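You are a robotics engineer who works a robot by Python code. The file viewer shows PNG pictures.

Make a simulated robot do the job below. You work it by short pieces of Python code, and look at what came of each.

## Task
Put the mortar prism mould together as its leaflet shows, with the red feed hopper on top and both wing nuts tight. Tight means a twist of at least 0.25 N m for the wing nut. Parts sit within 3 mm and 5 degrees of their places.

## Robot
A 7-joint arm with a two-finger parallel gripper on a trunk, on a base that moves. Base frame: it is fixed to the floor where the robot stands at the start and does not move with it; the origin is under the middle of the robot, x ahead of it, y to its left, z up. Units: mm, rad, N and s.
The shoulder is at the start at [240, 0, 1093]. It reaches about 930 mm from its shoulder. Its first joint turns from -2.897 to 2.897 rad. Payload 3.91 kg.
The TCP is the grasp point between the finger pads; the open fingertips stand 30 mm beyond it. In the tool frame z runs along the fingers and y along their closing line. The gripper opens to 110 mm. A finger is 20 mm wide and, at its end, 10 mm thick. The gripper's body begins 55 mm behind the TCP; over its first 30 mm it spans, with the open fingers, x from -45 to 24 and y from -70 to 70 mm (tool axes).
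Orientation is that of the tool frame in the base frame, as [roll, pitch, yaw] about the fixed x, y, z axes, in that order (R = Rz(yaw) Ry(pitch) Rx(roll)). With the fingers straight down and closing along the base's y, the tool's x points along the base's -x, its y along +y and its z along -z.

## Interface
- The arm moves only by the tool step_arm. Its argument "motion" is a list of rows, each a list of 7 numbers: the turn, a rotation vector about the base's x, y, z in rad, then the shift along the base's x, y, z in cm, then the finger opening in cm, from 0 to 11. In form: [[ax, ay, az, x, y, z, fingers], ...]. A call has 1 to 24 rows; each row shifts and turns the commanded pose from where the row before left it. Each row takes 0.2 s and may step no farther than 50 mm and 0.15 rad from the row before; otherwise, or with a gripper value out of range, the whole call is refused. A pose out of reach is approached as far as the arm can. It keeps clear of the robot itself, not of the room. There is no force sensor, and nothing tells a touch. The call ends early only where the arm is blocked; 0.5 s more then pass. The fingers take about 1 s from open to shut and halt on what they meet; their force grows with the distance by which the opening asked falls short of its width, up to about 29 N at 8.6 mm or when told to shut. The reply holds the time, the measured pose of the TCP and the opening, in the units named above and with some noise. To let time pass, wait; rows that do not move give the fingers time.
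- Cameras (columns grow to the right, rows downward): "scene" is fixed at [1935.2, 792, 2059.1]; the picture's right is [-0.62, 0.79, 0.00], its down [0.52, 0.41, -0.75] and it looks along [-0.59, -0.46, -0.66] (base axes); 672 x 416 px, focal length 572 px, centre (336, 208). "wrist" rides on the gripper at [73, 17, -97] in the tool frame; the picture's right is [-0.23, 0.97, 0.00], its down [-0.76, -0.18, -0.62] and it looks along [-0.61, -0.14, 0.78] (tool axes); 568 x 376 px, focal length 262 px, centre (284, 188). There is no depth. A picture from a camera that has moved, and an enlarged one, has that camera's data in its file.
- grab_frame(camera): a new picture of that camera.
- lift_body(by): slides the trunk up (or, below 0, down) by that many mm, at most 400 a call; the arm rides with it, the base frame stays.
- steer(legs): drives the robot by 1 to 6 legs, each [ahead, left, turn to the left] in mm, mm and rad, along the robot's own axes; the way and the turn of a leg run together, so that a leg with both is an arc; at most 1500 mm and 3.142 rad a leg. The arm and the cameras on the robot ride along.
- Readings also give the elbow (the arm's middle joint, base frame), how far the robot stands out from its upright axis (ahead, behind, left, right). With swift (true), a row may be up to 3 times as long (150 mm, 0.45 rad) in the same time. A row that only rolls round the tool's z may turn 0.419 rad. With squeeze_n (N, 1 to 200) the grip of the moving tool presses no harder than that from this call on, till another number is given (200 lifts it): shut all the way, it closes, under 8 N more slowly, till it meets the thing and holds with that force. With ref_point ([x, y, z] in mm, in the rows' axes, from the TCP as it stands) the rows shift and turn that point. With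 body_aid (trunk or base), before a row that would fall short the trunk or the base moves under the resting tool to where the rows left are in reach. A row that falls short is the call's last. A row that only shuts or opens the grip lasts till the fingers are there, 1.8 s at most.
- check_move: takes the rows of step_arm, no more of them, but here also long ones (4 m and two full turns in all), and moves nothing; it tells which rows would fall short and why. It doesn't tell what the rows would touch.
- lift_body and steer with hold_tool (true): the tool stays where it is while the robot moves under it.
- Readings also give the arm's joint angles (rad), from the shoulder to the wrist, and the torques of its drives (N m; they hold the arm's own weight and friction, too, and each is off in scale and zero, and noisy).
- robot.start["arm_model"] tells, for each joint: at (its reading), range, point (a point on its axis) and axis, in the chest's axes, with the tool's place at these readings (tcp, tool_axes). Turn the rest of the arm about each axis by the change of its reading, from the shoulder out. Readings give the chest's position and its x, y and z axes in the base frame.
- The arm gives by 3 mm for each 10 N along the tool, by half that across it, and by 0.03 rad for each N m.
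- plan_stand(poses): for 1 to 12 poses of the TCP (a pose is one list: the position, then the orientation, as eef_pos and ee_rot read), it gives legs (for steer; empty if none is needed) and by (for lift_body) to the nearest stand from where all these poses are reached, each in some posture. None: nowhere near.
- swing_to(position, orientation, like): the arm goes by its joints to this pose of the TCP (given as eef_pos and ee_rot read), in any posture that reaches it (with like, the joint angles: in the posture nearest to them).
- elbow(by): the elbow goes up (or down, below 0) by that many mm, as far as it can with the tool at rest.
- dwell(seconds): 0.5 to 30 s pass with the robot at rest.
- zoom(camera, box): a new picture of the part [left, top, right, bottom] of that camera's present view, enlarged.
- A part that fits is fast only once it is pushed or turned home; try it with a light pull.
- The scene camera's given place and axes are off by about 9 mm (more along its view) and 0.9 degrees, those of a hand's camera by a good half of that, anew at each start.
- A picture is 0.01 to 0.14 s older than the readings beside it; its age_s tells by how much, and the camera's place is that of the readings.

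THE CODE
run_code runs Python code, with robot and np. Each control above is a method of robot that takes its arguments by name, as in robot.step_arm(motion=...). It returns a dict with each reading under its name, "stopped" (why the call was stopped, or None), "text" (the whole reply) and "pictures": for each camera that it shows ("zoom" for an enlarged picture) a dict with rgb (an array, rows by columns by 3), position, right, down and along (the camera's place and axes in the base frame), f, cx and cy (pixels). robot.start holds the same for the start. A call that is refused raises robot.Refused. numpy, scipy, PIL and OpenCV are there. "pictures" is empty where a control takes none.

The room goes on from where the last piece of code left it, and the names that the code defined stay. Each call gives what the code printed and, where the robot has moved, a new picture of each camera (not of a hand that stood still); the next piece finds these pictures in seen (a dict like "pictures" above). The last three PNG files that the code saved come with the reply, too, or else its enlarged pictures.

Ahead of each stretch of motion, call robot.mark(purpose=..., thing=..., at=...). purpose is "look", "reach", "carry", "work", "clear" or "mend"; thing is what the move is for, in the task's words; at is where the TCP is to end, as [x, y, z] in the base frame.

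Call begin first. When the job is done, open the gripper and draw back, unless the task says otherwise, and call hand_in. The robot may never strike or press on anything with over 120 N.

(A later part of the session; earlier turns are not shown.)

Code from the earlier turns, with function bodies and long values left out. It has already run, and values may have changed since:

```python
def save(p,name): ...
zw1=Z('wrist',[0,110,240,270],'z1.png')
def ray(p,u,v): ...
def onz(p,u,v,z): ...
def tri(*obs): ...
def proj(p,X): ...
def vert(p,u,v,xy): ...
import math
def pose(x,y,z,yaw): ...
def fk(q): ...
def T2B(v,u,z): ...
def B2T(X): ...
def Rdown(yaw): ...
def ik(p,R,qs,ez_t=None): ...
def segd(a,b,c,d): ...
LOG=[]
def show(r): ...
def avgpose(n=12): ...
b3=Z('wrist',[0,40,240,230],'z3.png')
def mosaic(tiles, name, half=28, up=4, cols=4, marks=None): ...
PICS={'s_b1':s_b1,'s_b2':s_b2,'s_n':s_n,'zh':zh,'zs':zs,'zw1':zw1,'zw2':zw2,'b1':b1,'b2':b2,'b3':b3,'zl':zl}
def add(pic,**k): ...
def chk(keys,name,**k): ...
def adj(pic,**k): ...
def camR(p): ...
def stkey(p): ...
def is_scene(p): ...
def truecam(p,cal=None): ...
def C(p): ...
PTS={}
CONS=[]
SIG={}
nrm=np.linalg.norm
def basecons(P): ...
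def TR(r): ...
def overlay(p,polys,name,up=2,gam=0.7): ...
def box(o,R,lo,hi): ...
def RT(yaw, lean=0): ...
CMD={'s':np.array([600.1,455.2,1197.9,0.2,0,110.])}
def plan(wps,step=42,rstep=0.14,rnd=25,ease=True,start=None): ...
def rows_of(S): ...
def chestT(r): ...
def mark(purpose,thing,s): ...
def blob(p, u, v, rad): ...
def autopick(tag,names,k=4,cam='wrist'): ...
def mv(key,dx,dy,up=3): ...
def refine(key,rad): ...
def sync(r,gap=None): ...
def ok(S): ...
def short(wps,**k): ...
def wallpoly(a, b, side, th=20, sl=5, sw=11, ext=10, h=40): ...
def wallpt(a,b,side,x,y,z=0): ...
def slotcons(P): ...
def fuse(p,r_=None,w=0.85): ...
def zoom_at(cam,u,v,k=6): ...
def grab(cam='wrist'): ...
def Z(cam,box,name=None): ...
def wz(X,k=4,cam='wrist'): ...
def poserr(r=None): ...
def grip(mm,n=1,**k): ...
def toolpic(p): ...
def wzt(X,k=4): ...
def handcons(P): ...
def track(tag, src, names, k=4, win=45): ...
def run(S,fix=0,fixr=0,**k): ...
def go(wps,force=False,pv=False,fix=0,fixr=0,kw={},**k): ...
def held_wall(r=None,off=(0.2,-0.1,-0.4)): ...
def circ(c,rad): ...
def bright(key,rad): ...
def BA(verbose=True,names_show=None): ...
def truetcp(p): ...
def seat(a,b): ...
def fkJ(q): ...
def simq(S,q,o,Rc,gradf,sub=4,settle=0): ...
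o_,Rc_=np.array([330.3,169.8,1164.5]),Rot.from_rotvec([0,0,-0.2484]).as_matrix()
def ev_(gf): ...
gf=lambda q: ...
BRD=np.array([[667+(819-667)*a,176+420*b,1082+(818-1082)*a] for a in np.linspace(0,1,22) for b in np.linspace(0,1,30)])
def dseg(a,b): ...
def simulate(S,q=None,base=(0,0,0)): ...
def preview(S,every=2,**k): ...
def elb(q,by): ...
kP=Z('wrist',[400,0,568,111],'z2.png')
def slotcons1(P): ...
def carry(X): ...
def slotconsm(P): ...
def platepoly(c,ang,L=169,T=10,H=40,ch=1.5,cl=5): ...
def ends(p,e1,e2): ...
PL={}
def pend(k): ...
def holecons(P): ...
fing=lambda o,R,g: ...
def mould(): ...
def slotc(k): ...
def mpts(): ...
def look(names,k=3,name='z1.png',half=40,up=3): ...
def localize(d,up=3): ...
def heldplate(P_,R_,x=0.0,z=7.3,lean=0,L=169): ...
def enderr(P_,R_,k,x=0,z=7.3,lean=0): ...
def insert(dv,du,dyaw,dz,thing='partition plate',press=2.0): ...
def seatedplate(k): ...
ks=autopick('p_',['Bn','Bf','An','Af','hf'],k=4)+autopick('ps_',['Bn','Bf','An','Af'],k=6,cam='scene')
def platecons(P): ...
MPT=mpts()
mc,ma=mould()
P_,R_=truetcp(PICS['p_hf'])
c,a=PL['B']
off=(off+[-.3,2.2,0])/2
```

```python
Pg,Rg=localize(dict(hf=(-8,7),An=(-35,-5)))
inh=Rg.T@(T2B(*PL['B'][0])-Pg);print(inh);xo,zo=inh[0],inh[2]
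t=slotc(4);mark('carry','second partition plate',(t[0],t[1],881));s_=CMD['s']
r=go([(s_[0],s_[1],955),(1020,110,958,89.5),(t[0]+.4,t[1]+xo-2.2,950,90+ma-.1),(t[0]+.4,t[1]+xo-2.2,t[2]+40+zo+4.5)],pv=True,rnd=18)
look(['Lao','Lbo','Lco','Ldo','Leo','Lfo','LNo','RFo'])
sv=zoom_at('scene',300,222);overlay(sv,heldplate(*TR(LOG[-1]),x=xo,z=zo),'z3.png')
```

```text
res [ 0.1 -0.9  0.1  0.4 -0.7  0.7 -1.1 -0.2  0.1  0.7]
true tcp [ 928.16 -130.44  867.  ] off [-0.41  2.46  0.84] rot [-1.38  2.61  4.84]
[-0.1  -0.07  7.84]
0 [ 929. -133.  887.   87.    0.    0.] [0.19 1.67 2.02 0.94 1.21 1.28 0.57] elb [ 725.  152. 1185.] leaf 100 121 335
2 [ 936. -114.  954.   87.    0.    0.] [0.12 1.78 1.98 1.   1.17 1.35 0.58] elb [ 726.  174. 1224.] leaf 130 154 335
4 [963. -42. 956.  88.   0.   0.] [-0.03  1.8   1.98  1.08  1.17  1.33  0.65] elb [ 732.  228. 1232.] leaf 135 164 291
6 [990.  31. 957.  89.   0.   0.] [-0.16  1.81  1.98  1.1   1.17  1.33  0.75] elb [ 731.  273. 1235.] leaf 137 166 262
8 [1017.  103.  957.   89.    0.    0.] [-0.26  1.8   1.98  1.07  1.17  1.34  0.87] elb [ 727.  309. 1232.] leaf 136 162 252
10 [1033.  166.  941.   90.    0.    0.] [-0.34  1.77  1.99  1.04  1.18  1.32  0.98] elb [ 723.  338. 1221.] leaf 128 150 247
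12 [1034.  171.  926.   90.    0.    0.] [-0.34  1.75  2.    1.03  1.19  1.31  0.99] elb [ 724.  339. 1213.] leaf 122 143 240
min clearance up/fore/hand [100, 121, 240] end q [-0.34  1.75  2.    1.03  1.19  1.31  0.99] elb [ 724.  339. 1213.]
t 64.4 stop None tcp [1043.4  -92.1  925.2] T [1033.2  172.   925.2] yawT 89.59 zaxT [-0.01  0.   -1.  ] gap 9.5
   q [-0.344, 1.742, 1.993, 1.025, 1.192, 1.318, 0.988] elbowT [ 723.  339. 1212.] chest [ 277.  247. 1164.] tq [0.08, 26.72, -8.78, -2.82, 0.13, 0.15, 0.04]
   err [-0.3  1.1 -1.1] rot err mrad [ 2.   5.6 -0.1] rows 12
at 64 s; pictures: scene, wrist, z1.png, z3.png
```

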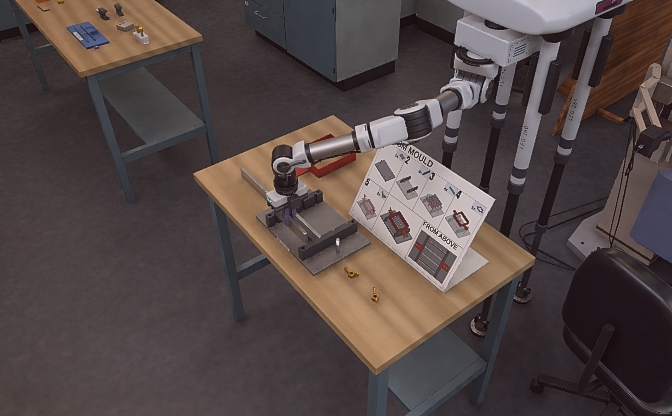

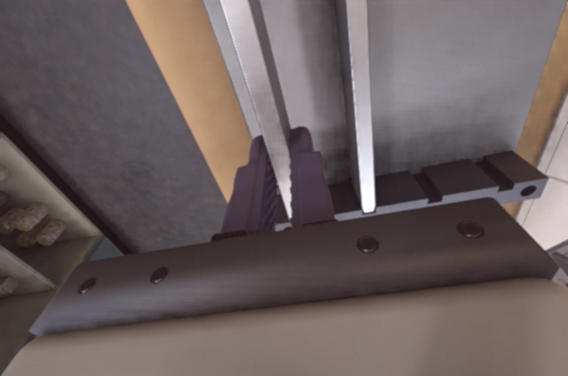

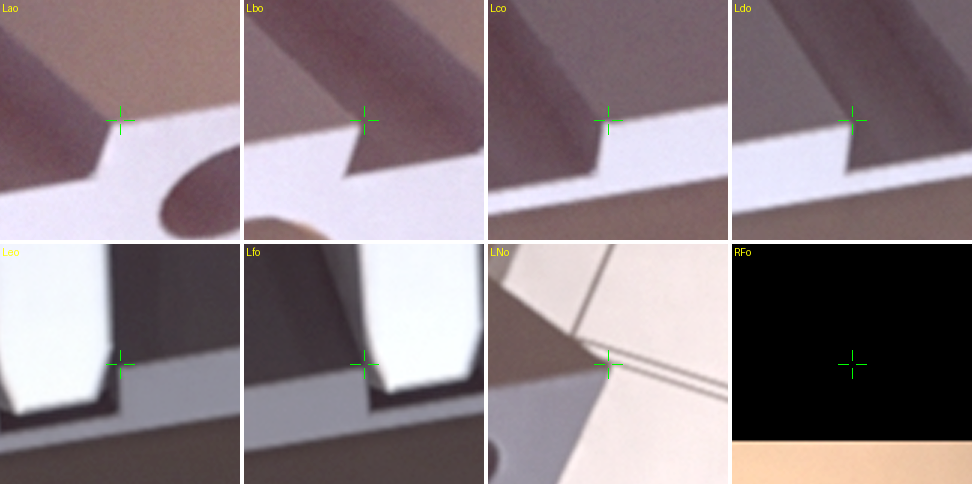

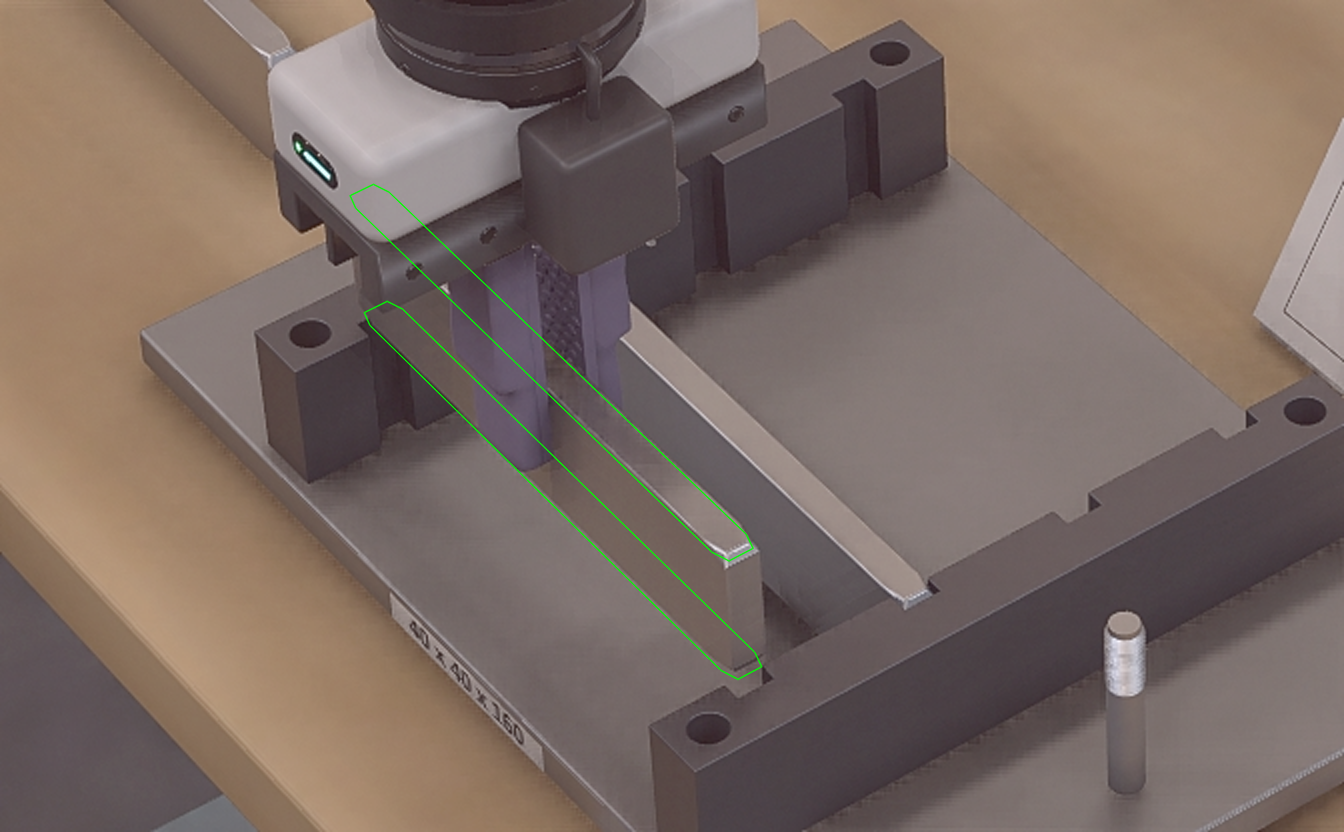

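```python
P_,R_=localize(dict(Lao=(-6,4),Lbo=(-2,4),Lco=(-4,4),Ldo=(-1,4),Leo=(-1,3),Lfo=(3,3),LNo=(2,4)))
e=enderr(P_,R_,4,xo,zo);m=(e[0]+e[1])/2;ye=math.degrees((e[0][0]-e[1][0])/170)
if nrm(m[:2])<2.5:
    r=insert(-m[0],-m[1],-ye,40+m[2])
    sv=zoom_at('scene',300,222);overlay(sv,seatedplate(4),'z3.png')
```

```text
res [ 1.1 -0.   0.1 -0.   0.8 -0.1 -0.  -0.1  0.1  0.1 -0.9  0.1 -1.2  0.  -0.2 -0.4 -0.  -0.1 -0.1  0. ]
true tcp [1033.32  171.54  925.17] off [-0.26  0.66 -1.13] rot [1.7  5.55 0.1 ]
right end [-0.29 -1.33  3.25] left end [ 0.03 -1.56  3.51] mean [-0.13 -1.44  3.38] yaw err -0.1069453024682973
t 65.4 stop None tcp [1044.6  -91.6  913.9] T [1034.3  172.8  913.9] yawT 89.59 zaxT [-0.01  0.   -1.  ] gap 9.5
   q [-0.344, 1.723, 2.0, 1.018, 1.203, 1.304, 0.991] elbowT [ 725.  339. 1203.] chest [ 277.  247. 1164.] tq [-0.93, 26.26, -8.48, -2.42, 0.17, 0.02, 0.06]
   err [0.6 0.5 0.6] rot err mrad [ 2.   5.6 -2. ] rows 3
t 66.8 stop None tcp [1044.7  -90.9  882.3] T [1034.2  173.5  882.3] yawT 89.59 zaxT [-0.01 -0.   -1.  ] gap 9.5
   q [-0.335, 1.674, 2.018, 0.998, 1.223, 1.264, 0.997] elbowT [ 727.  337. 1188.] chest [ 277.  247. 1164.] tq [0.02, 25.92, -7.37, -2.34, 0.2, 0.27, -0.02]
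   err [0.5 1.2 1.4] rot err mrad [-2.   4.6 -2. ] rows 5
at 67 s; pictures: scene, wrist, z3.png
```

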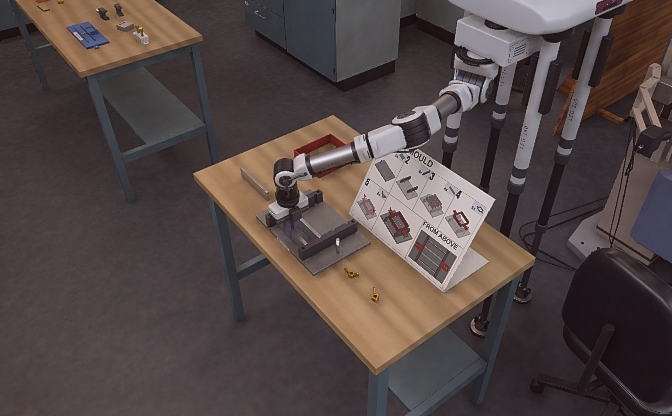

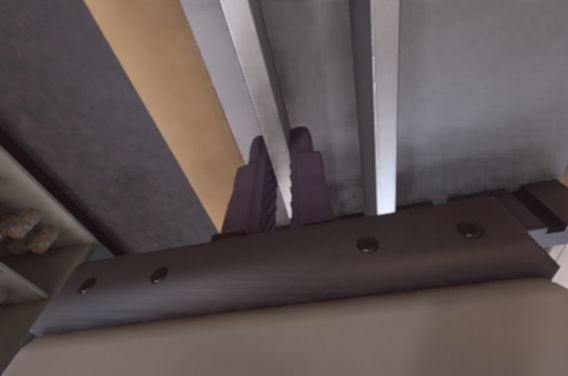

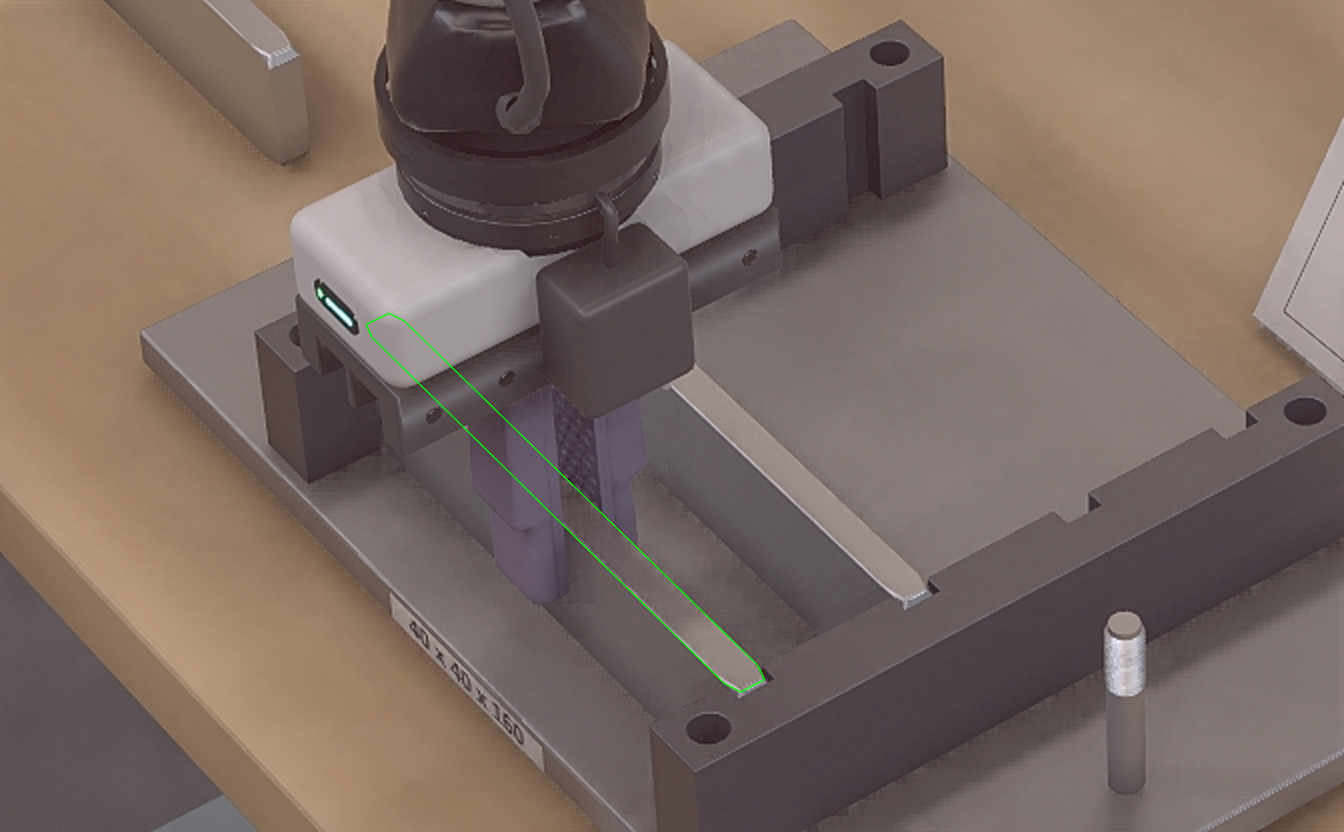

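```python
c,a=PL['A']
for lean in (0,8,14,20):
    S=plan([(1033,172,935),(1005,30,950,a,lean,30),(c[0],c[1]-2,930,a,lean,30),(c[0],c[1]-2,866)],rnd=18);print(lean,ok(S)[:100]);q=preview(S,0)
    t=slotc(2);S2=plan([(c[0],c[1],955),(t[0]+8,t[1]-50,958),(t[0],t[1],945),(t[0],t[1],881)],start=S[-1]);preview(S2,0,q=q)
```

```text
0 every row is in reach
min clearance up/fore/hand [80, 101, 231] end q [0.34 1.53 2.   0.46 1.2  1.35 0.82] elb [ 707.  100. 1137.]
min clearance up/fore/hand [85, 107, 130] end q [-0.56  1.78  2.    1.54  1.33  1.16  0.69] elb [ 695.  409. 1223.]
8 every row is in reach
min clearance up/fore/hand [69, 91, 231] end q [0.2  1.56 1.95 0.67 1.17 1.22 0.77] elb [ 724.  146. 1146.]
min clearance up/fore/hand [79, 100, 130] end q [-0.62  1.76  1.98  1.55  1.26  1.07  0.78] elb [ 685.  430. 1217.]
14 every row is in reach
min clearance up/fore/hand [68, 91, 231] end q [0.12 1.55 1.92 0.77 1.15 1.14 0.78] elb [ 731.  173. 1146.]
min clearance up/fore/hand [78, 101, 130] end q [-0.67  1.72  1.95  1.55  1.21  1.03  0.85] elb [ 677.  446. 1205.]
20 every row is in reach
min clearance up/fore/hand [64, 91, 231] end q [0.05 1.54 1.88 0.84 1.13 1.06 0.8 ] elb [ 735.  196. 1142.]
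min clearance up/fore/hand [75, 99, 130] end q [-0.72  1.67  1.91  1.55  1.17  1.    0.92] elb [ 668.  461. 1189.]
at 67 s; pictures: scene, wrist
```

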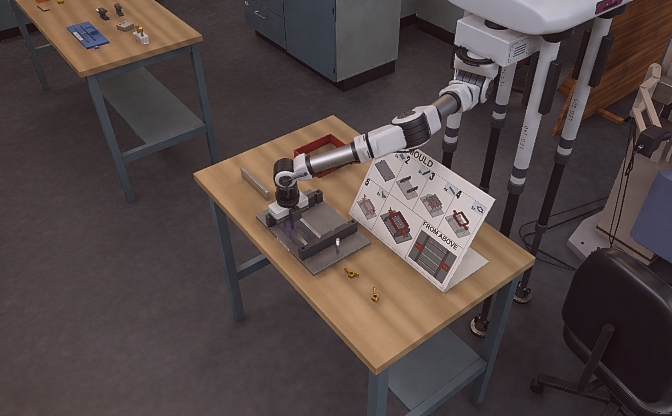

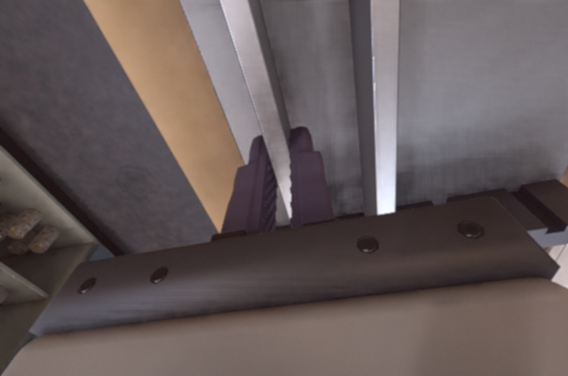

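```python
def simulate(S,q=None,base=(0,0,0)):
    q=np.array(LOG[-1]['joint angles']) if q is None else q;o=o_+T2B(*base);out=[]
    for s,q in simq(S,q,o,Rc_,gf,sub=2,settle=1):
        _,Rm,pts,J=fkJ(q);pts=B2T(pts@Rc_.T+o);ax=B2T((J[3:].T/200)@Rc_.T)
        ue=pts[1]+353*ax[2];fe=pts[4]-115*ax[4]
        up=min(dseg(pts[1],ue-130*ax[2])-40,dseg(ue-130*ax[2],ue-20*ax[2])-52)
        fo=min(dseg(fe+20*ax[4],fe+150*ax[4])-48,dseg(fe+150*ax[4],pts[5])-38)
        d=BRD-pts[3];h=np.abs(d@ax[3]);rad=nrm(d-np.outer(d@ax[3],ax[3]),axis=1);el=np.hypot(np.maximum(h-58,0),np.maximum(rad-48,0)).min()
        out.append((s,q,pts[3],min(up,el),fo,dseg(pts[5],s[:3]+(pts[5]-s[:3])*.5)-52))
    return out
mark('clear','second partition plate',(1033,172,935))
r=grip(24)
c,a=PL['A'];mark('reach','third partition plate',(c[0],c[1],866))
r=go([(1033,172,935),(1005,30,950,a,0,30),(c[0]+.4,c[1]-2.3,935,a,0,30),(c[0]+.4,c[1]-2.3,900)],rnd=18,pv=True)
preview(plan([(c[0]+.4,c[1]-2.3,866)],step=20),0)
look(['hf'])
```

```text
t 68.2 stop None tcp [1045.2  -91.7  881.1] T [1034.9  172.8  881.1] yawT 89.59 zaxT [-0.01 -0.   -1.  ] gap 23.6
   q [-0.333, 1.672, 2.018, 0.997, 1.225, 1.264, 0.998] elbowT [ 727.  337. 1183.] chest [ 277.  247. 1164.] tq [-0.13, 22.89, -6.8, -2.27, 0.16, 0.07, 0.09]
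0 [1033.  172.  904.   90.    0.   24.] [-0.34  1.71  2.    1.02  1.21  1.28  0.98] elb [ 726.  339. 1199.] leaf 56 108 228
2 [1021.  111.  941.   90.    0.   27.] [-0.27  1.77  1.98  1.05  1.19  1.33  0.88] elb [ 729.  311. 1220.] leaf 76 129 243
4 [1005.   29.  949.   90.    0.   30.] [-0.12  1.76  1.97  1.    1.18  1.35  0.78] elb [ 735.  259. 1220.] leaf 78 133 262
6 [995. -54. 942.  90.   0.  30.] [0.08 1.72 1.98 0.83 1.18 1.38 0.74] elb [ 732.  189. 1203.] leaf 62 119 299
8 [ 986. -118.  917.   90.    0.   30.] [0.29 1.62 1.98 0.55 1.19 1.4  0.78] elb [ 713.  114. 1169.] leaf 42 92 331
10 [ 986. -120.  900.   90.    0.   30.] [0.31 1.59 1.99 0.52 1.19 1.39 0.79] elb [ 711.  109. 1158.] leaf 36 85 327
min clearance up/fore/hand [36, 85, 228] end q [0.31 1.59 1.99 0.52 1.19 1.39 0.79] elb [ 711.  109. 1158.]
t 70.7 stop None tcp [ 924.6 -362.3  900.5] T [ 985.9 -119.3  900.5] yawT 89.64 zaxT [-0.01  0.   -1.  ] gap 29.6
   q [0.307, 1.592, 1.984, 0.518, 1.192, 1.396, 0.796] elbowT [ 708.  109. 1158.] chest [ 277.  247. 1165.] tq [-1.0, 25.68, -4.42, -1.77, 0.2, 0.02, 0.03]
   err [-0.4  0.8  0.5] rot err mrad [ 1.   7.6 -0.9] rows 10
min clearance up/fore/hand [24, 73, 317] end q [0.34 1.53 1.99 0.45 1.2  1.35 0.82] elb [ 706.   99. 1136.]
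at 71 s; pictures: scene, wrist, z1.png
```

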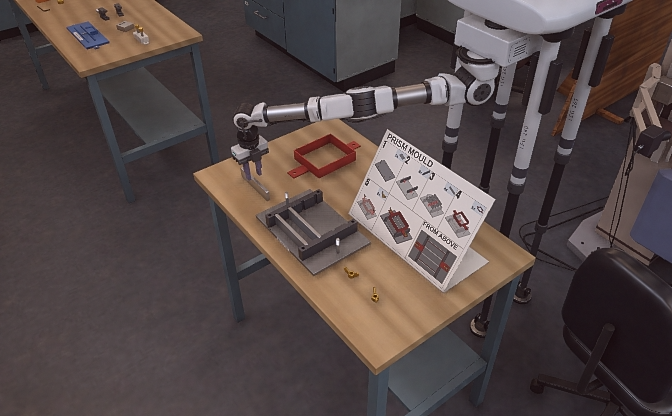

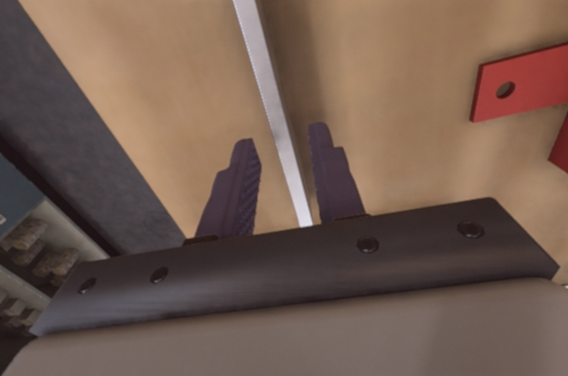

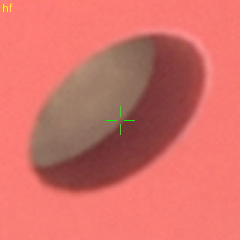

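```python
P_,R_=localize(dict(hf=(-1,-7)));off=B2T(P_)-CMD['s'][:3]
r=go([(c[0]-off[0],c[1]-off[1],866.5,a,0,26)],step=18)
r=grip(0)
look(['hf'])
```

```text
res [ 0.   0.1  0.1  0.4  0.2  0.1  0.  -0.1]
true tcp [ 986.08 -118.9   900.51] off [-0.16  1.26  0.51] rot [ 1.33  7.75 -0.92]
t 71.7 stop None tcp [ 923.4 -360.6  866.1] T [ 984.3 -118.   866.1] yawT 89.64 zaxT [-0.01  0.   -1.  ] gap 25.9
   q [0.332, 1.532, 1.988, 0.461, 1.204, 1.361, 0.82] elbowT [ 708.  100. 1135.] chest [ 277.  247. 1165.] tq [-0.52, 25.6, -4.09, -1.77, 0.16, 0.02, -0.01]
   err [-1.7  1.1 -0.4] rot err mrad [ 1.   7.6 -0.9] rows 2
t 72.7 stop None tcp [ 923.7 -360.7  866.2] T [ 984.6 -118.   866.2] yawT 89.64 zaxT [-0.  0. -1.] gap 9.7
   q [0.332, 1.534, 1.99, 0.463, 1.206, 1.36, 0.819] elbowT [ 705.  102. 1139.] chest [ 277.  247. 1165.] tq [-0.46, 25.45, -3.88, -1.49, 0.02, 0.14, 0.04]
at 73 s; pictures: scene, wrist, z1.png
```

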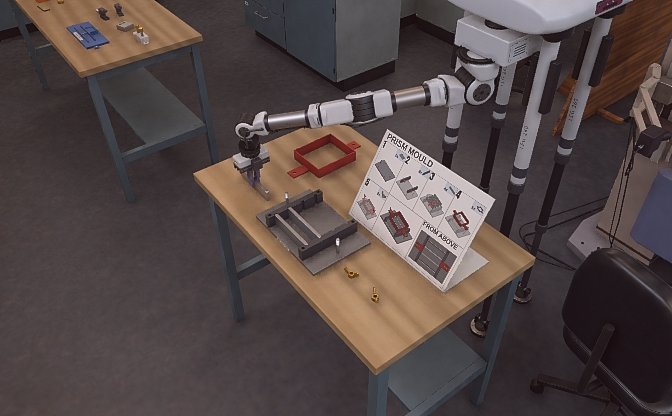

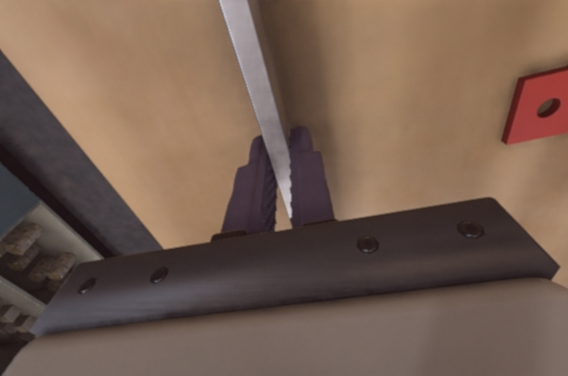

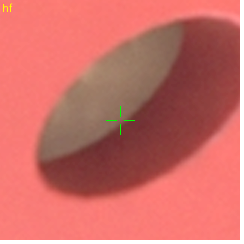

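```python
Pg,Rg=localize(dict(hf=(25,-13)))
inh=Rg.T@(T2B(*PL['A'][0])-Pg);print(inh);xo,zo=inh[0],inh[2]
t=slotc(2);mark('carry','third partition plate',(t[0],t[1],881));s_=CMD['s']
r=go([(s_[0]-4,s_[1]+4,955),(945,110,958,89.7),(t[0]+.4,t[1]+xo-1.2,950,90+ma),(t[0]+.4,t[1]+xo-1.2,t[2]+40+zo+4.5)],pv=True,rnd=18)
look(['Lao','Lbo','LNo','RFo','Rho','Rgo','Rfo','Reo'])
sv=zoom_at('scene',310,215);overlay(sv,heldplate(*TR(LOG[-1]),x=xo,z=zo),'z3.png')
```

```text
res [-0.2  0.1  1.1  0.5 -0.3  0.  -0.3 -0.2]
true tcp [ 985.86 -117.41  865.97] off [-0.13  1.71 -0.53] rot [ 2.79  3.68 -0.84]
[ 0.47 -0.    6.83]
0 [ 985. -118.  888.   90.    0.    0.] [0.3  1.58 1.99 0.54 1.2  1.37 0.78] elb [ 712.  112. 1153.] leaf 31 81 321
2 [978. -93. 954.  90.   0.   0.] [0.15 1.72 1.96 0.8  1.18 1.4  0.69] elb [ 727.  163. 1206.] leaf 63 118 320
4 [965. -15. 956.  90.   0.   0.] [-0.1   1.8   1.96  1.14  1.19  1.33  0.63] elb [ 732.  252. 1234.] leaf 91 144 260
6 [953.  64. 957.  90.   0.   0.] [-0.31  1.85  1.94  1.36  1.2   1.28  0.64] elb [ 719.  325. 1253.] leaf 103 152 210
8 [939. 141. 954.  90.   0.   0.] [-0.51  1.87  1.92  1.51  1.24  1.26  0.68] elb [ 696.  390. 1258.] leaf 105 145 174
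10 [934. 173. 925.  90.   0.   0.] [-0.58  1.83  1.94  1.56  1.29  1.22  0.7 ] elb [ 689.  413. 1245.] leaf 91 126 152
11 [934. 173. 925.  90.   0.   0.] [-0.58  1.83  1.94  1.56  1.29  1.22  0.7 ] elb [ 689.  413. 1245.] leaf 91 126 152
min clearance up/fore/hand [31, 81, 152] end q [-0.58  1.83  1.94  1.56  1.29  1.22  0.7 ] elb [ 689.  413. 1245.]
t 75.5 stop None tcp [944.8 -64.  926.2] T [930.7 174.5 926.2] yawT 89.64 zaxT [-0.01  0.   -1.  ] gap 9.8
   q [-0.562, 1.88, 1.998, 1.559, 1.223, 1.175, 0.723] elbowT [ 688.  406. 1261.] chest [ 277.  247. 1166.] tq [-0.18, 22.01, -9.81, -2.48, 0.13, 0.12, 0.06]
   err [-2.8  1.6  0.9] rot err mrad [ 1.   6.6 -0.8] rows 11
at 75 s; pictures: scene, wrist, z1.png, z3.png
```

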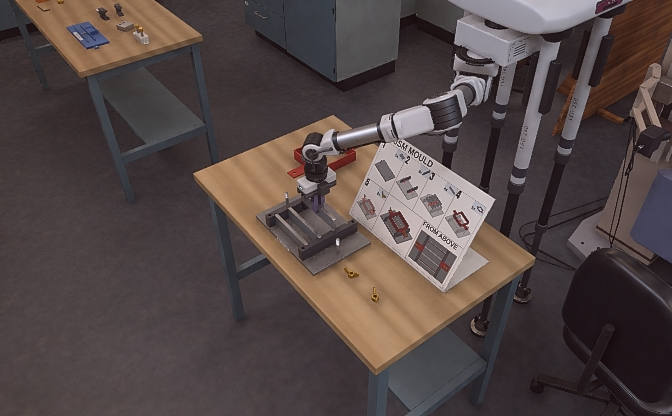

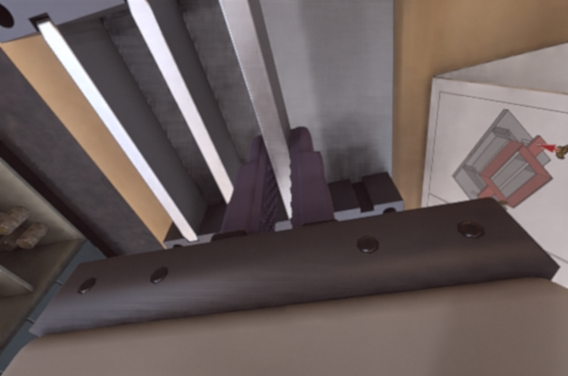

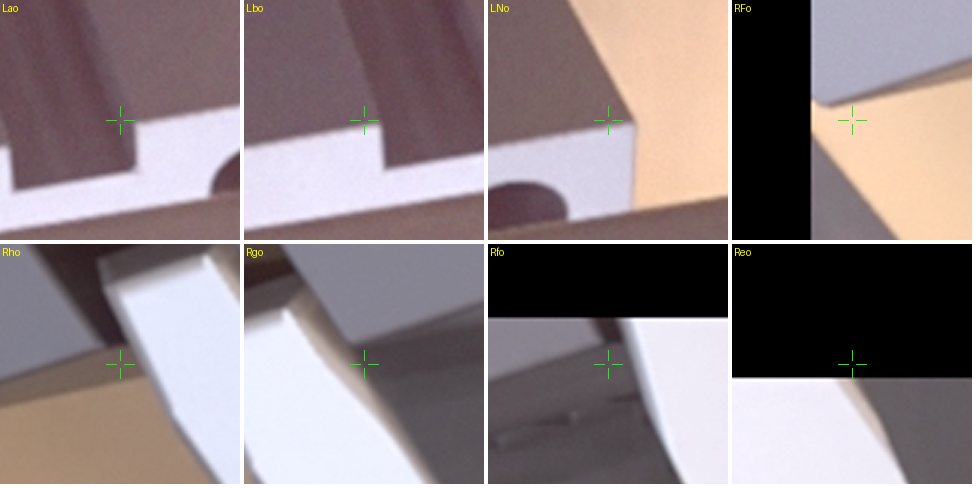

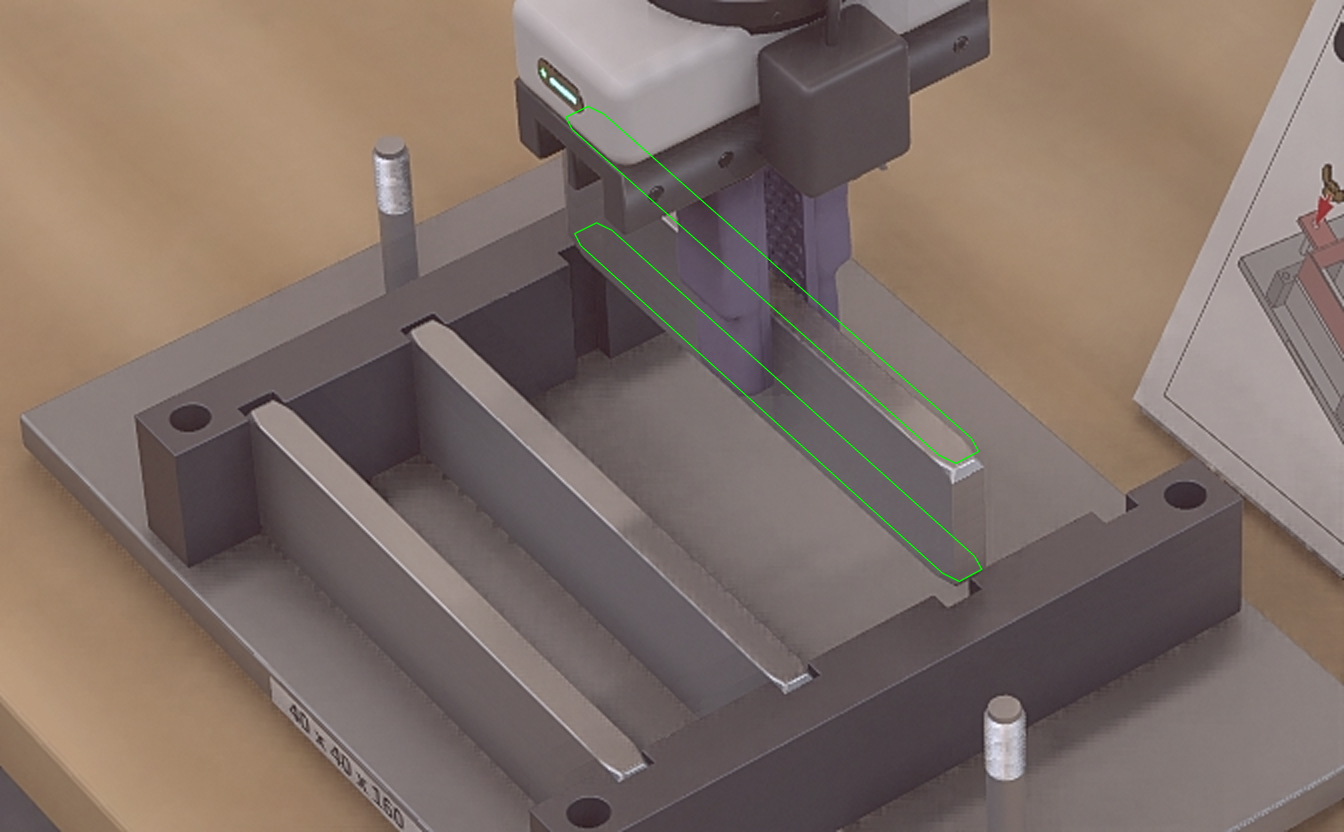

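```python
P_,R_=localize(dict(Lao=(16,3),Lbo=(18,3),LNo=(28,3),RFo=(-29,-11),Rho=(-18,-17),Rgo=(-11,-19),Rfo=(-4,-21)))
e=enderr(P_,R_,2,xo,zo);m=(e[0]+e[1])/2;ye=math.degrees((e[0][0]-e[1][0])/170)
overlay(sv,heldplate(P_,R_,x=xo,z=zo),'z3.png')
```

```text
res [ 0.9  0.2 -0.   0.2 -1.6  0.   1.9 -0.9  0.1  0.2 -1.2  0.4 -0.5 -0.3  1.6  0.5 -2.5  0.3  0.4 -0.3]
true tcp [932.22 175.34 924.34] off [-1.37  2.36 -0.94] rot [ 1.22  7.36 -0.94]
right end [-1.41  1.36  3.46] left end [-1.22  1.06  3.66] mean [-1.31  1.21  3.56] yaw err -0.0665872443430119
at 75 s; pictures: z3.png
```

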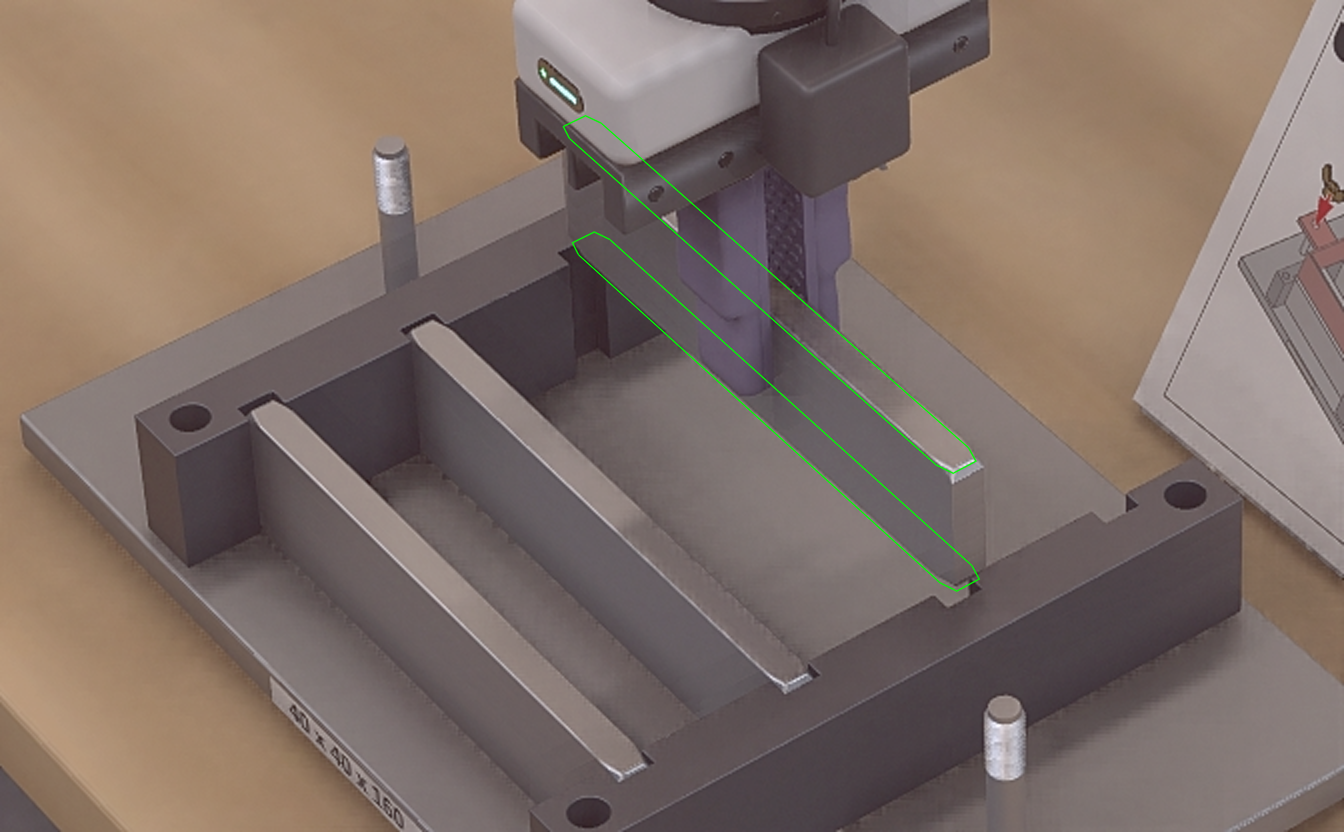

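```python
r=insert(1.3,-1.8,0.05,43.6)
sv=zoom_at('scene',310,215);overlay(sv,seatedplate(2),'z3.png')
```

```text
t 76.6 stop None tcp [947.4 -66.1 912.5] T [933.8 173.1 912.5] yawT 89.64 zaxT [-0.01  0.   -1.  ] gap 9.8
   q [-0.548, 1.859, 2.014, 1.545, 1.239, 1.162, 0.721] elbowT [ 692.  403. 1252.] chest [ 277.  247. 1166.] tq [-0.38, 22.58, -9.92, -3.06, 0.21, 0.02, 0.11]
   err [-1.1  2.   0.2] rot err mrad [ 1.   6.6 -1.7] rows 4
t 77.8 stop None tcp [946.5 -66.4 882.6] T [933.  172.6 882.6] yawT 89.64 zaxT [-0.01  0.   -1.  ] gap 9.8
   q [-0.529, 1.808, 2.049, 1.524, 1.276, 1.129, 0.712] elbowT [ 698.  399. 1230.] chest [ 277.  247. 1166.] tq [1.14, 19.49, -9.24, -1.78, 0.36, -1.07, 0.02]
   err [-1.9  1.5  2.9] rot err mrad [ 1.   8.6 -1.7] rows 5
at 78 s; pictures: scene, wrist, z3.png
```

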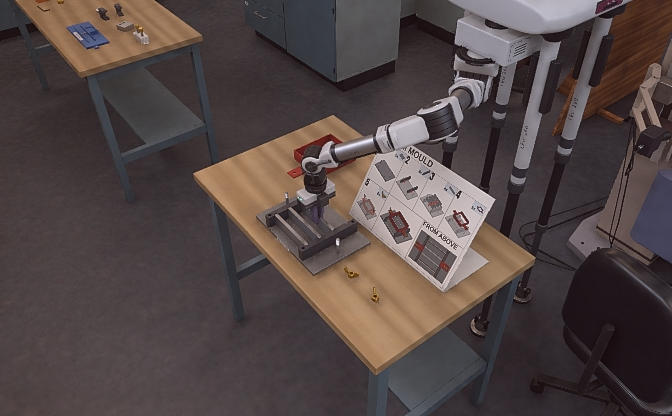

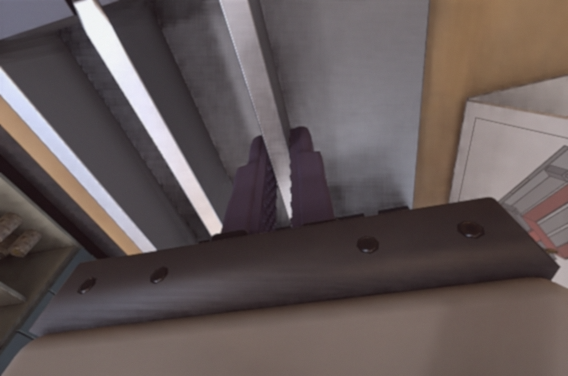

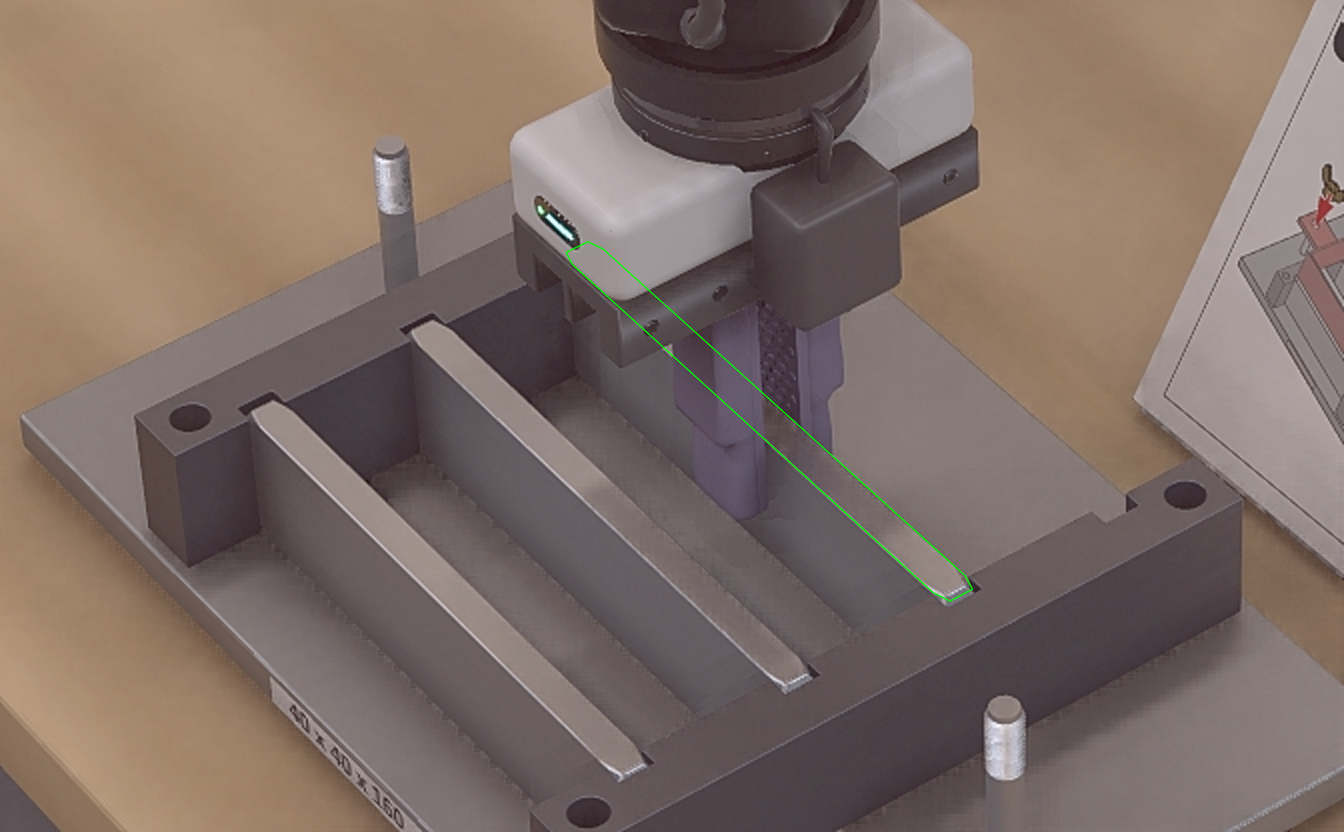

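```python
BRD=np.array([[668+(819-668)*a,175+428*b,1083+(819-1083)*a] for a in np.linspace(0,1,40) for b in np.r_[np.linspace(0,1,44)]])
BRDB=np.array([T2B(*x) for x in BRD])
def dbox(Pt,lo,hi): return nrm(np.maximum(np.maximum(np.array(lo)-Pt,Pt-np.array(hi)),0),axis=1).min()
def handclear(s,held=None):
    R=RT(s[3],s[4]);Pt=(BRDB-T2B(*s[:3]))@R;g=max(s[5],10)/2+16
    d=[dbox(Pt,[-10,-g,-55],[10,g,30]),dbox(Pt,[-25,-62,-102],[25,62,-55]),dbox(Pt,[-46,-20,-102],[0,20,-55]),dbox(Pt,[60,-2,-126],[100,38,-86])]
    d.append(np.hypot(np.maximum(np.hypot(Pt[:,0],Pt[:,1])-43,0),np.maximum(np.abs(Pt[:,2]+140)-40,0)).min());d.append(nrm(Pt-[0,0,-205],axis=1).min()-58)
    if held is not None:
        Pt2=(BRDB-T2B(*s[:3]))@RT(s[3],0);d.append(dbox(Pt2,*held))
    return min(d)
BASE=np.zeros(3)
def preview(S,every=2,held=None,**k):
    k.setdefault('base',BASE);o=simulate(S,**k);o=[(s,q,e,a,b,handclear(s,held)) for s,q,e,a,b,c in o]
    for i,(s,q,e,a,b,c) in enumerate(o):
        if every and (i%every==0 or i==len(o)-1): print(i,s.round(),q,'elb',e.round(),'leaf',round(a),round(b),round(c))
    print('min clearance up/fore/hand',[round(min(x[i] for x in o)) for i in(3,4,5)],'end q',o[-1][1],'elb',o[-1][2].round())
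    return o[-1][1]
ZT=PTS['w1n'][2]
Hn=tri((C(zw1),402,97),(C(b3),147,32));Hf=tri((C(zw1),460,265),(C(b3),277,212),(C(kP),296,244));print(B2T(Hn[0]),Hn[1],B2T(Hf[0]),Hf[1])
print([B2T(onz(C(p),u,v,ZT)) for p,u,v in[(zw1,402,97),(b3,147,32),(zw1,460,265),(b3,277,212),(kP,296,244)]])
hc=np.array([625,141.5,859.]);ha=2.8
S0_=plan([(934,171,965)]);q=preview(S0_,0)
for back,lean in ((90,-20),(110,-20),(110,-26),(130,-26)):
    st_=S0_[-1].copy();st_[0]-=back
    S=plan([(770,60,1000,50,-8),(640,55,1000,10,lean),(605,130,960,ha,lean),(hc[0]-5,hc[1],910,ha,lean,26),(hc[0]-5,hc[1],866)],start=st_,rnd=22)
    print(back,lean);q2=preview(S,3 if back==110 and lean==-20 else 0,q=q,base=(-back,0,0))
```

```text
[540.17 136.93 859.74] [0.6, 0.6] [706.27 144.13 857.61] [0.9, 0.9, 0.2]
[array([540.92, 136.05, 859.15]), array([539.97, 137.16, 859.15]), array([705.3 , 143.94, 859.15]), array([705.17, 146.32, 859.15]), array([705.96, 143.39, 859.15])]
min clearance up/fore/hand [87, 122, 106] end q [-0.59  1.87  1.88  1.56  1.25  1.28  0.71] elb [ 683.  415. 1261.]
90 -20
min clearance up/fore/hand [79, 52, 54] end q [-0.76  1.69  2.    2.47  2.19  1.31  1.26] elb [ 568.  474. 1191.]
110 -20
0 [818. 159. 969.  86.  -1.   0.] [-0.58  1.87  1.85  1.57  1.27  1.31  0.74] elb [ 576.  411. 1260.] leaf 125 101 42
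3 [787.  95. 989.  63.  -5.   0.] [-0.48  1.87  1.78  1.66  1.36  1.4   0.93] elb [ 590.  379. 1263.] leaf 124 109 56
6 [ 738.   59. 1000.   40.  -11.    0.] [-0.46  1.87  1.71  1.85  1.49  1.45  1.08] elb [ 592.  370. 1266.] leaf 128 108 64
9 [ 665.   56. 1000.   18.  -18.    0.] [-0.52  1.86  1.64  2.17  1.66  1.47  1.18] elb [ 584.  392. 1264.] leaf 132 113 63
12 [611. 127. 953.   3. -20.   5.] [-0.78  1.81  1.72  2.48  1.89  1.36  1.32] elb [ 541.  471. 1244.] leaf 130 106 60
15 [620. 142. 866.   3. -20.  26.] [-0.76  1.69  1.98  2.42  2.17  1.29  1.31] elb [ 548.  474. 1192.] leaf 96 63 68
16 [620. 142. 866.   3. -20.  26.] [-0.76  1.69  1.98  2.42  2.17  1.29  1.31] elb [ 548.  474. 1192.] leaf 96 63 68
min clearance up/fore/hand [96, 63, 42] end q [-0.76  1.69  1.98  2.42  2.17  1.29  1.31] elb [ 548.  474. 1192.]
110 -26
min clearance up/fore/hand [94, 66, 42] end q [-0.74  1.69  2.03  2.46  2.32  1.32  1.21] elb [ 552.  469. 1193.]
130 -26
min clearance up/fore/hand [112, 78, 26] end q [-0.75  1.69  2.01  2.41  2.29  1.3   1.26] elb [ 531.  470. 1192.]
at 78 s; pictures: none, as the robot has not moved
```

```python
mark('clear','third partition plate',(934,171,965))
r=grip(24)
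r=go([(934,171,968)])
mark('reach','fourth partition plate',(618,140,866))
b0=B2T(r['chest position']);print(r['robot x, y, heading'])
r=robot.steer(legs=[[-110,0,0]]);show(r);print(r['robot x, y, heading'],B2T(poserr()[0]),poserr()[1]*1000)
```

```text
t 78.8 stop None tcp [948.2 -68.5 880.2] T [935.2 171.  880.2] yawT 89.64 zaxT [-0.01  0.   -1.  ] gap 23.8
   q [-0.525, 1.805, 2.051, 1.52, 1.278, 1.127, 0.712] elbowT [ 696.  396. 1234.] chest [ 277.  246. 1165.] tq [-0.5, 20.02, -7.92, -1.23, 0.15, 0.05, 0.03]
t 80.0 stop None tcp [949.  -66.  969.3] T [935.3 173.6 969.3] yawT 89.70 zaxT [-0.01  0.   -1.  ] gap 23.8
   q [-0.571, 1.939, 1.955, 1.553, 1.168, 1.225, 0.742] elbowT [ 681.  405. 1284.] chest [ 277.  246. 1166.] tq [0.36, 18.96, -8.54, -2.36, 0.12, 0.17, -0.01]
   err [1.3 2.6 1.3] rot err mrad [ 0.   5.6 -0.7] rows 4
[194.7, 205.4, -0.251]
t 81.7 stop None tcp [842.2 -40.5 967.8] T [825.5 171.6 967.8] yawT 89.70 zaxT [-0.01  0.   -1.  ] gap 23.8
   q [-0.569, 1.939, 1.955, 1.553, 1.168, 1.225, 0.742] elbowT [ 572.  404. 1286.] chest [ 169.  246. 1166.] tq [-0.29, 18.8, -8.35, -2.23, 0.1, 0.14, 0.09]
[86.7, 229.7, -0.247] [-108.47    0.6    -0.2 ] [ 1.43  5.41 -0.72]
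at 82 s; pictures: scene, wrist
```

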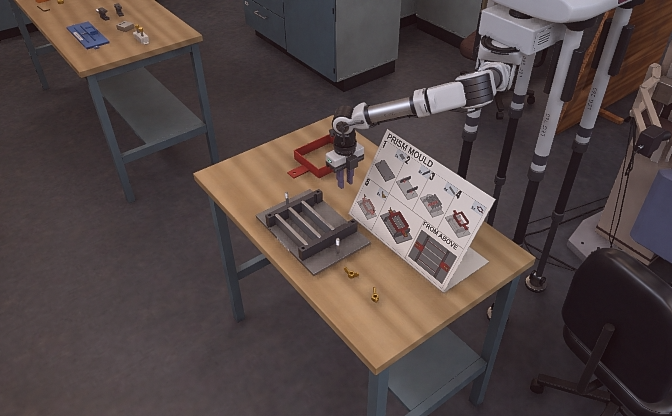

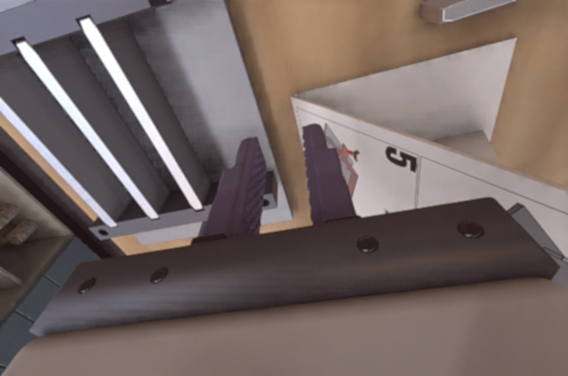

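```python
BASE=np.array([-109.5,0,0]);CMD['s'][0]-=109.5
hc=np.array([623.0,140.2,ZT]);ha=2.4
r=go([(770,62,995,50,-8,26),(645,58,995,10,-20),(608,125,960,ha,-20,28),(614,hc[1]-1.5,915,ha,-20,28)],rnd=22,pv=True)
PL['H']=(hc,ha);PTS['Hn'],PTS['Hf']=pend('H')
hw=grab();overlay(hw,platepoly(*PL['H'])[:2],'z2.png')
ks=autopick('q_',['Hf','footR','hFL','hNL'],k=4);chk(ks,'z1.png',half=50,up=3,cols=4)
```

```text
0 [819. 160. 971.  86.  -1.  24.] [-0.56  1.92  1.91  1.57  1.21  1.26  0.76] elb [ 574.  404. 1276.] leaf 140 112 37
2 [799. 119. 981.  71.  -4.  25.] [-0.51  1.89  1.83  1.63  1.31  1.35  0.87] elb [ 584.  388. 1270.] leaf 131 111 45
4 [778.  79. 991.  56.  -7.  26.] [-0.45  1.87  1.77  1.68  1.39  1.41  0.98] elb [ 593.  369. 1265.] leaf 126 109 63
6 [743.  61. 995.  41. -11.  26.] [-0.46  1.87  1.72  1.83  1.48  1.44  1.07] elb [ 593.  370. 1266.] leaf 128 105 63
8 [697.  60. 995.  27. -15.  26.] [-0.5   1.86  1.68  2.04  1.59  1.45  1.14] elb [ 587.  385. 1265.] leaf 130 103 56
10 [651.  62. 993.  12. -19.  26.] [-0.55  1.85  1.64  2.25  1.71  1.45  1.22] elb [ 580.  402. 1262.] leaf 131 112 62
12 [614. 119. 958.   3. -20.  28.] [-0.75  1.82  1.71  2.46  1.87  1.36  1.32] elb [ 546.  463. 1248.] leaf 131 107 61
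14 [614. 139. 915.   2. -20.  28.] [-0.79  1.77  1.85  2.47  2.02  1.31  1.33] elb [ 540.  478. 1226.] leaf 118 88 70
15 [614. 139. 915.   2. -20.  28.] [-0.79  1.77  1.85  2.47  2.02  1.31  1.33] elb [ 540.  478. 1226.] leaf 118 88 70
min clearance up/fore/hand [118, 88, 37] end q [-0.79  1.77  1.85  2.47  2.02  1.31  1.33] elb [ 540.  478. 1226.]
t 85.8 stop None tcp [631.3 -20.9 915.1] T [616.4 137.8 915.1] yawT 2.43 zaxT [ 0.34  0.02 -0.94] gap 27.6
   q [-0.777, 1.798, 1.869, 2.463, 2.019, 1.283, 1.319] elbowT [ 542.  472. 1238.] chest [ 167.  246. 1167.] tq [-0.37, 13.12, -7.04, 0.82, 0.36, 0.15, 0.09]
   err [ 2.4 -0.9  0.1] rot err mrad [7.1 0.4 3.1] rows 15
at 86 s; pictures: scene, wrist, z2.png, z1.png
```

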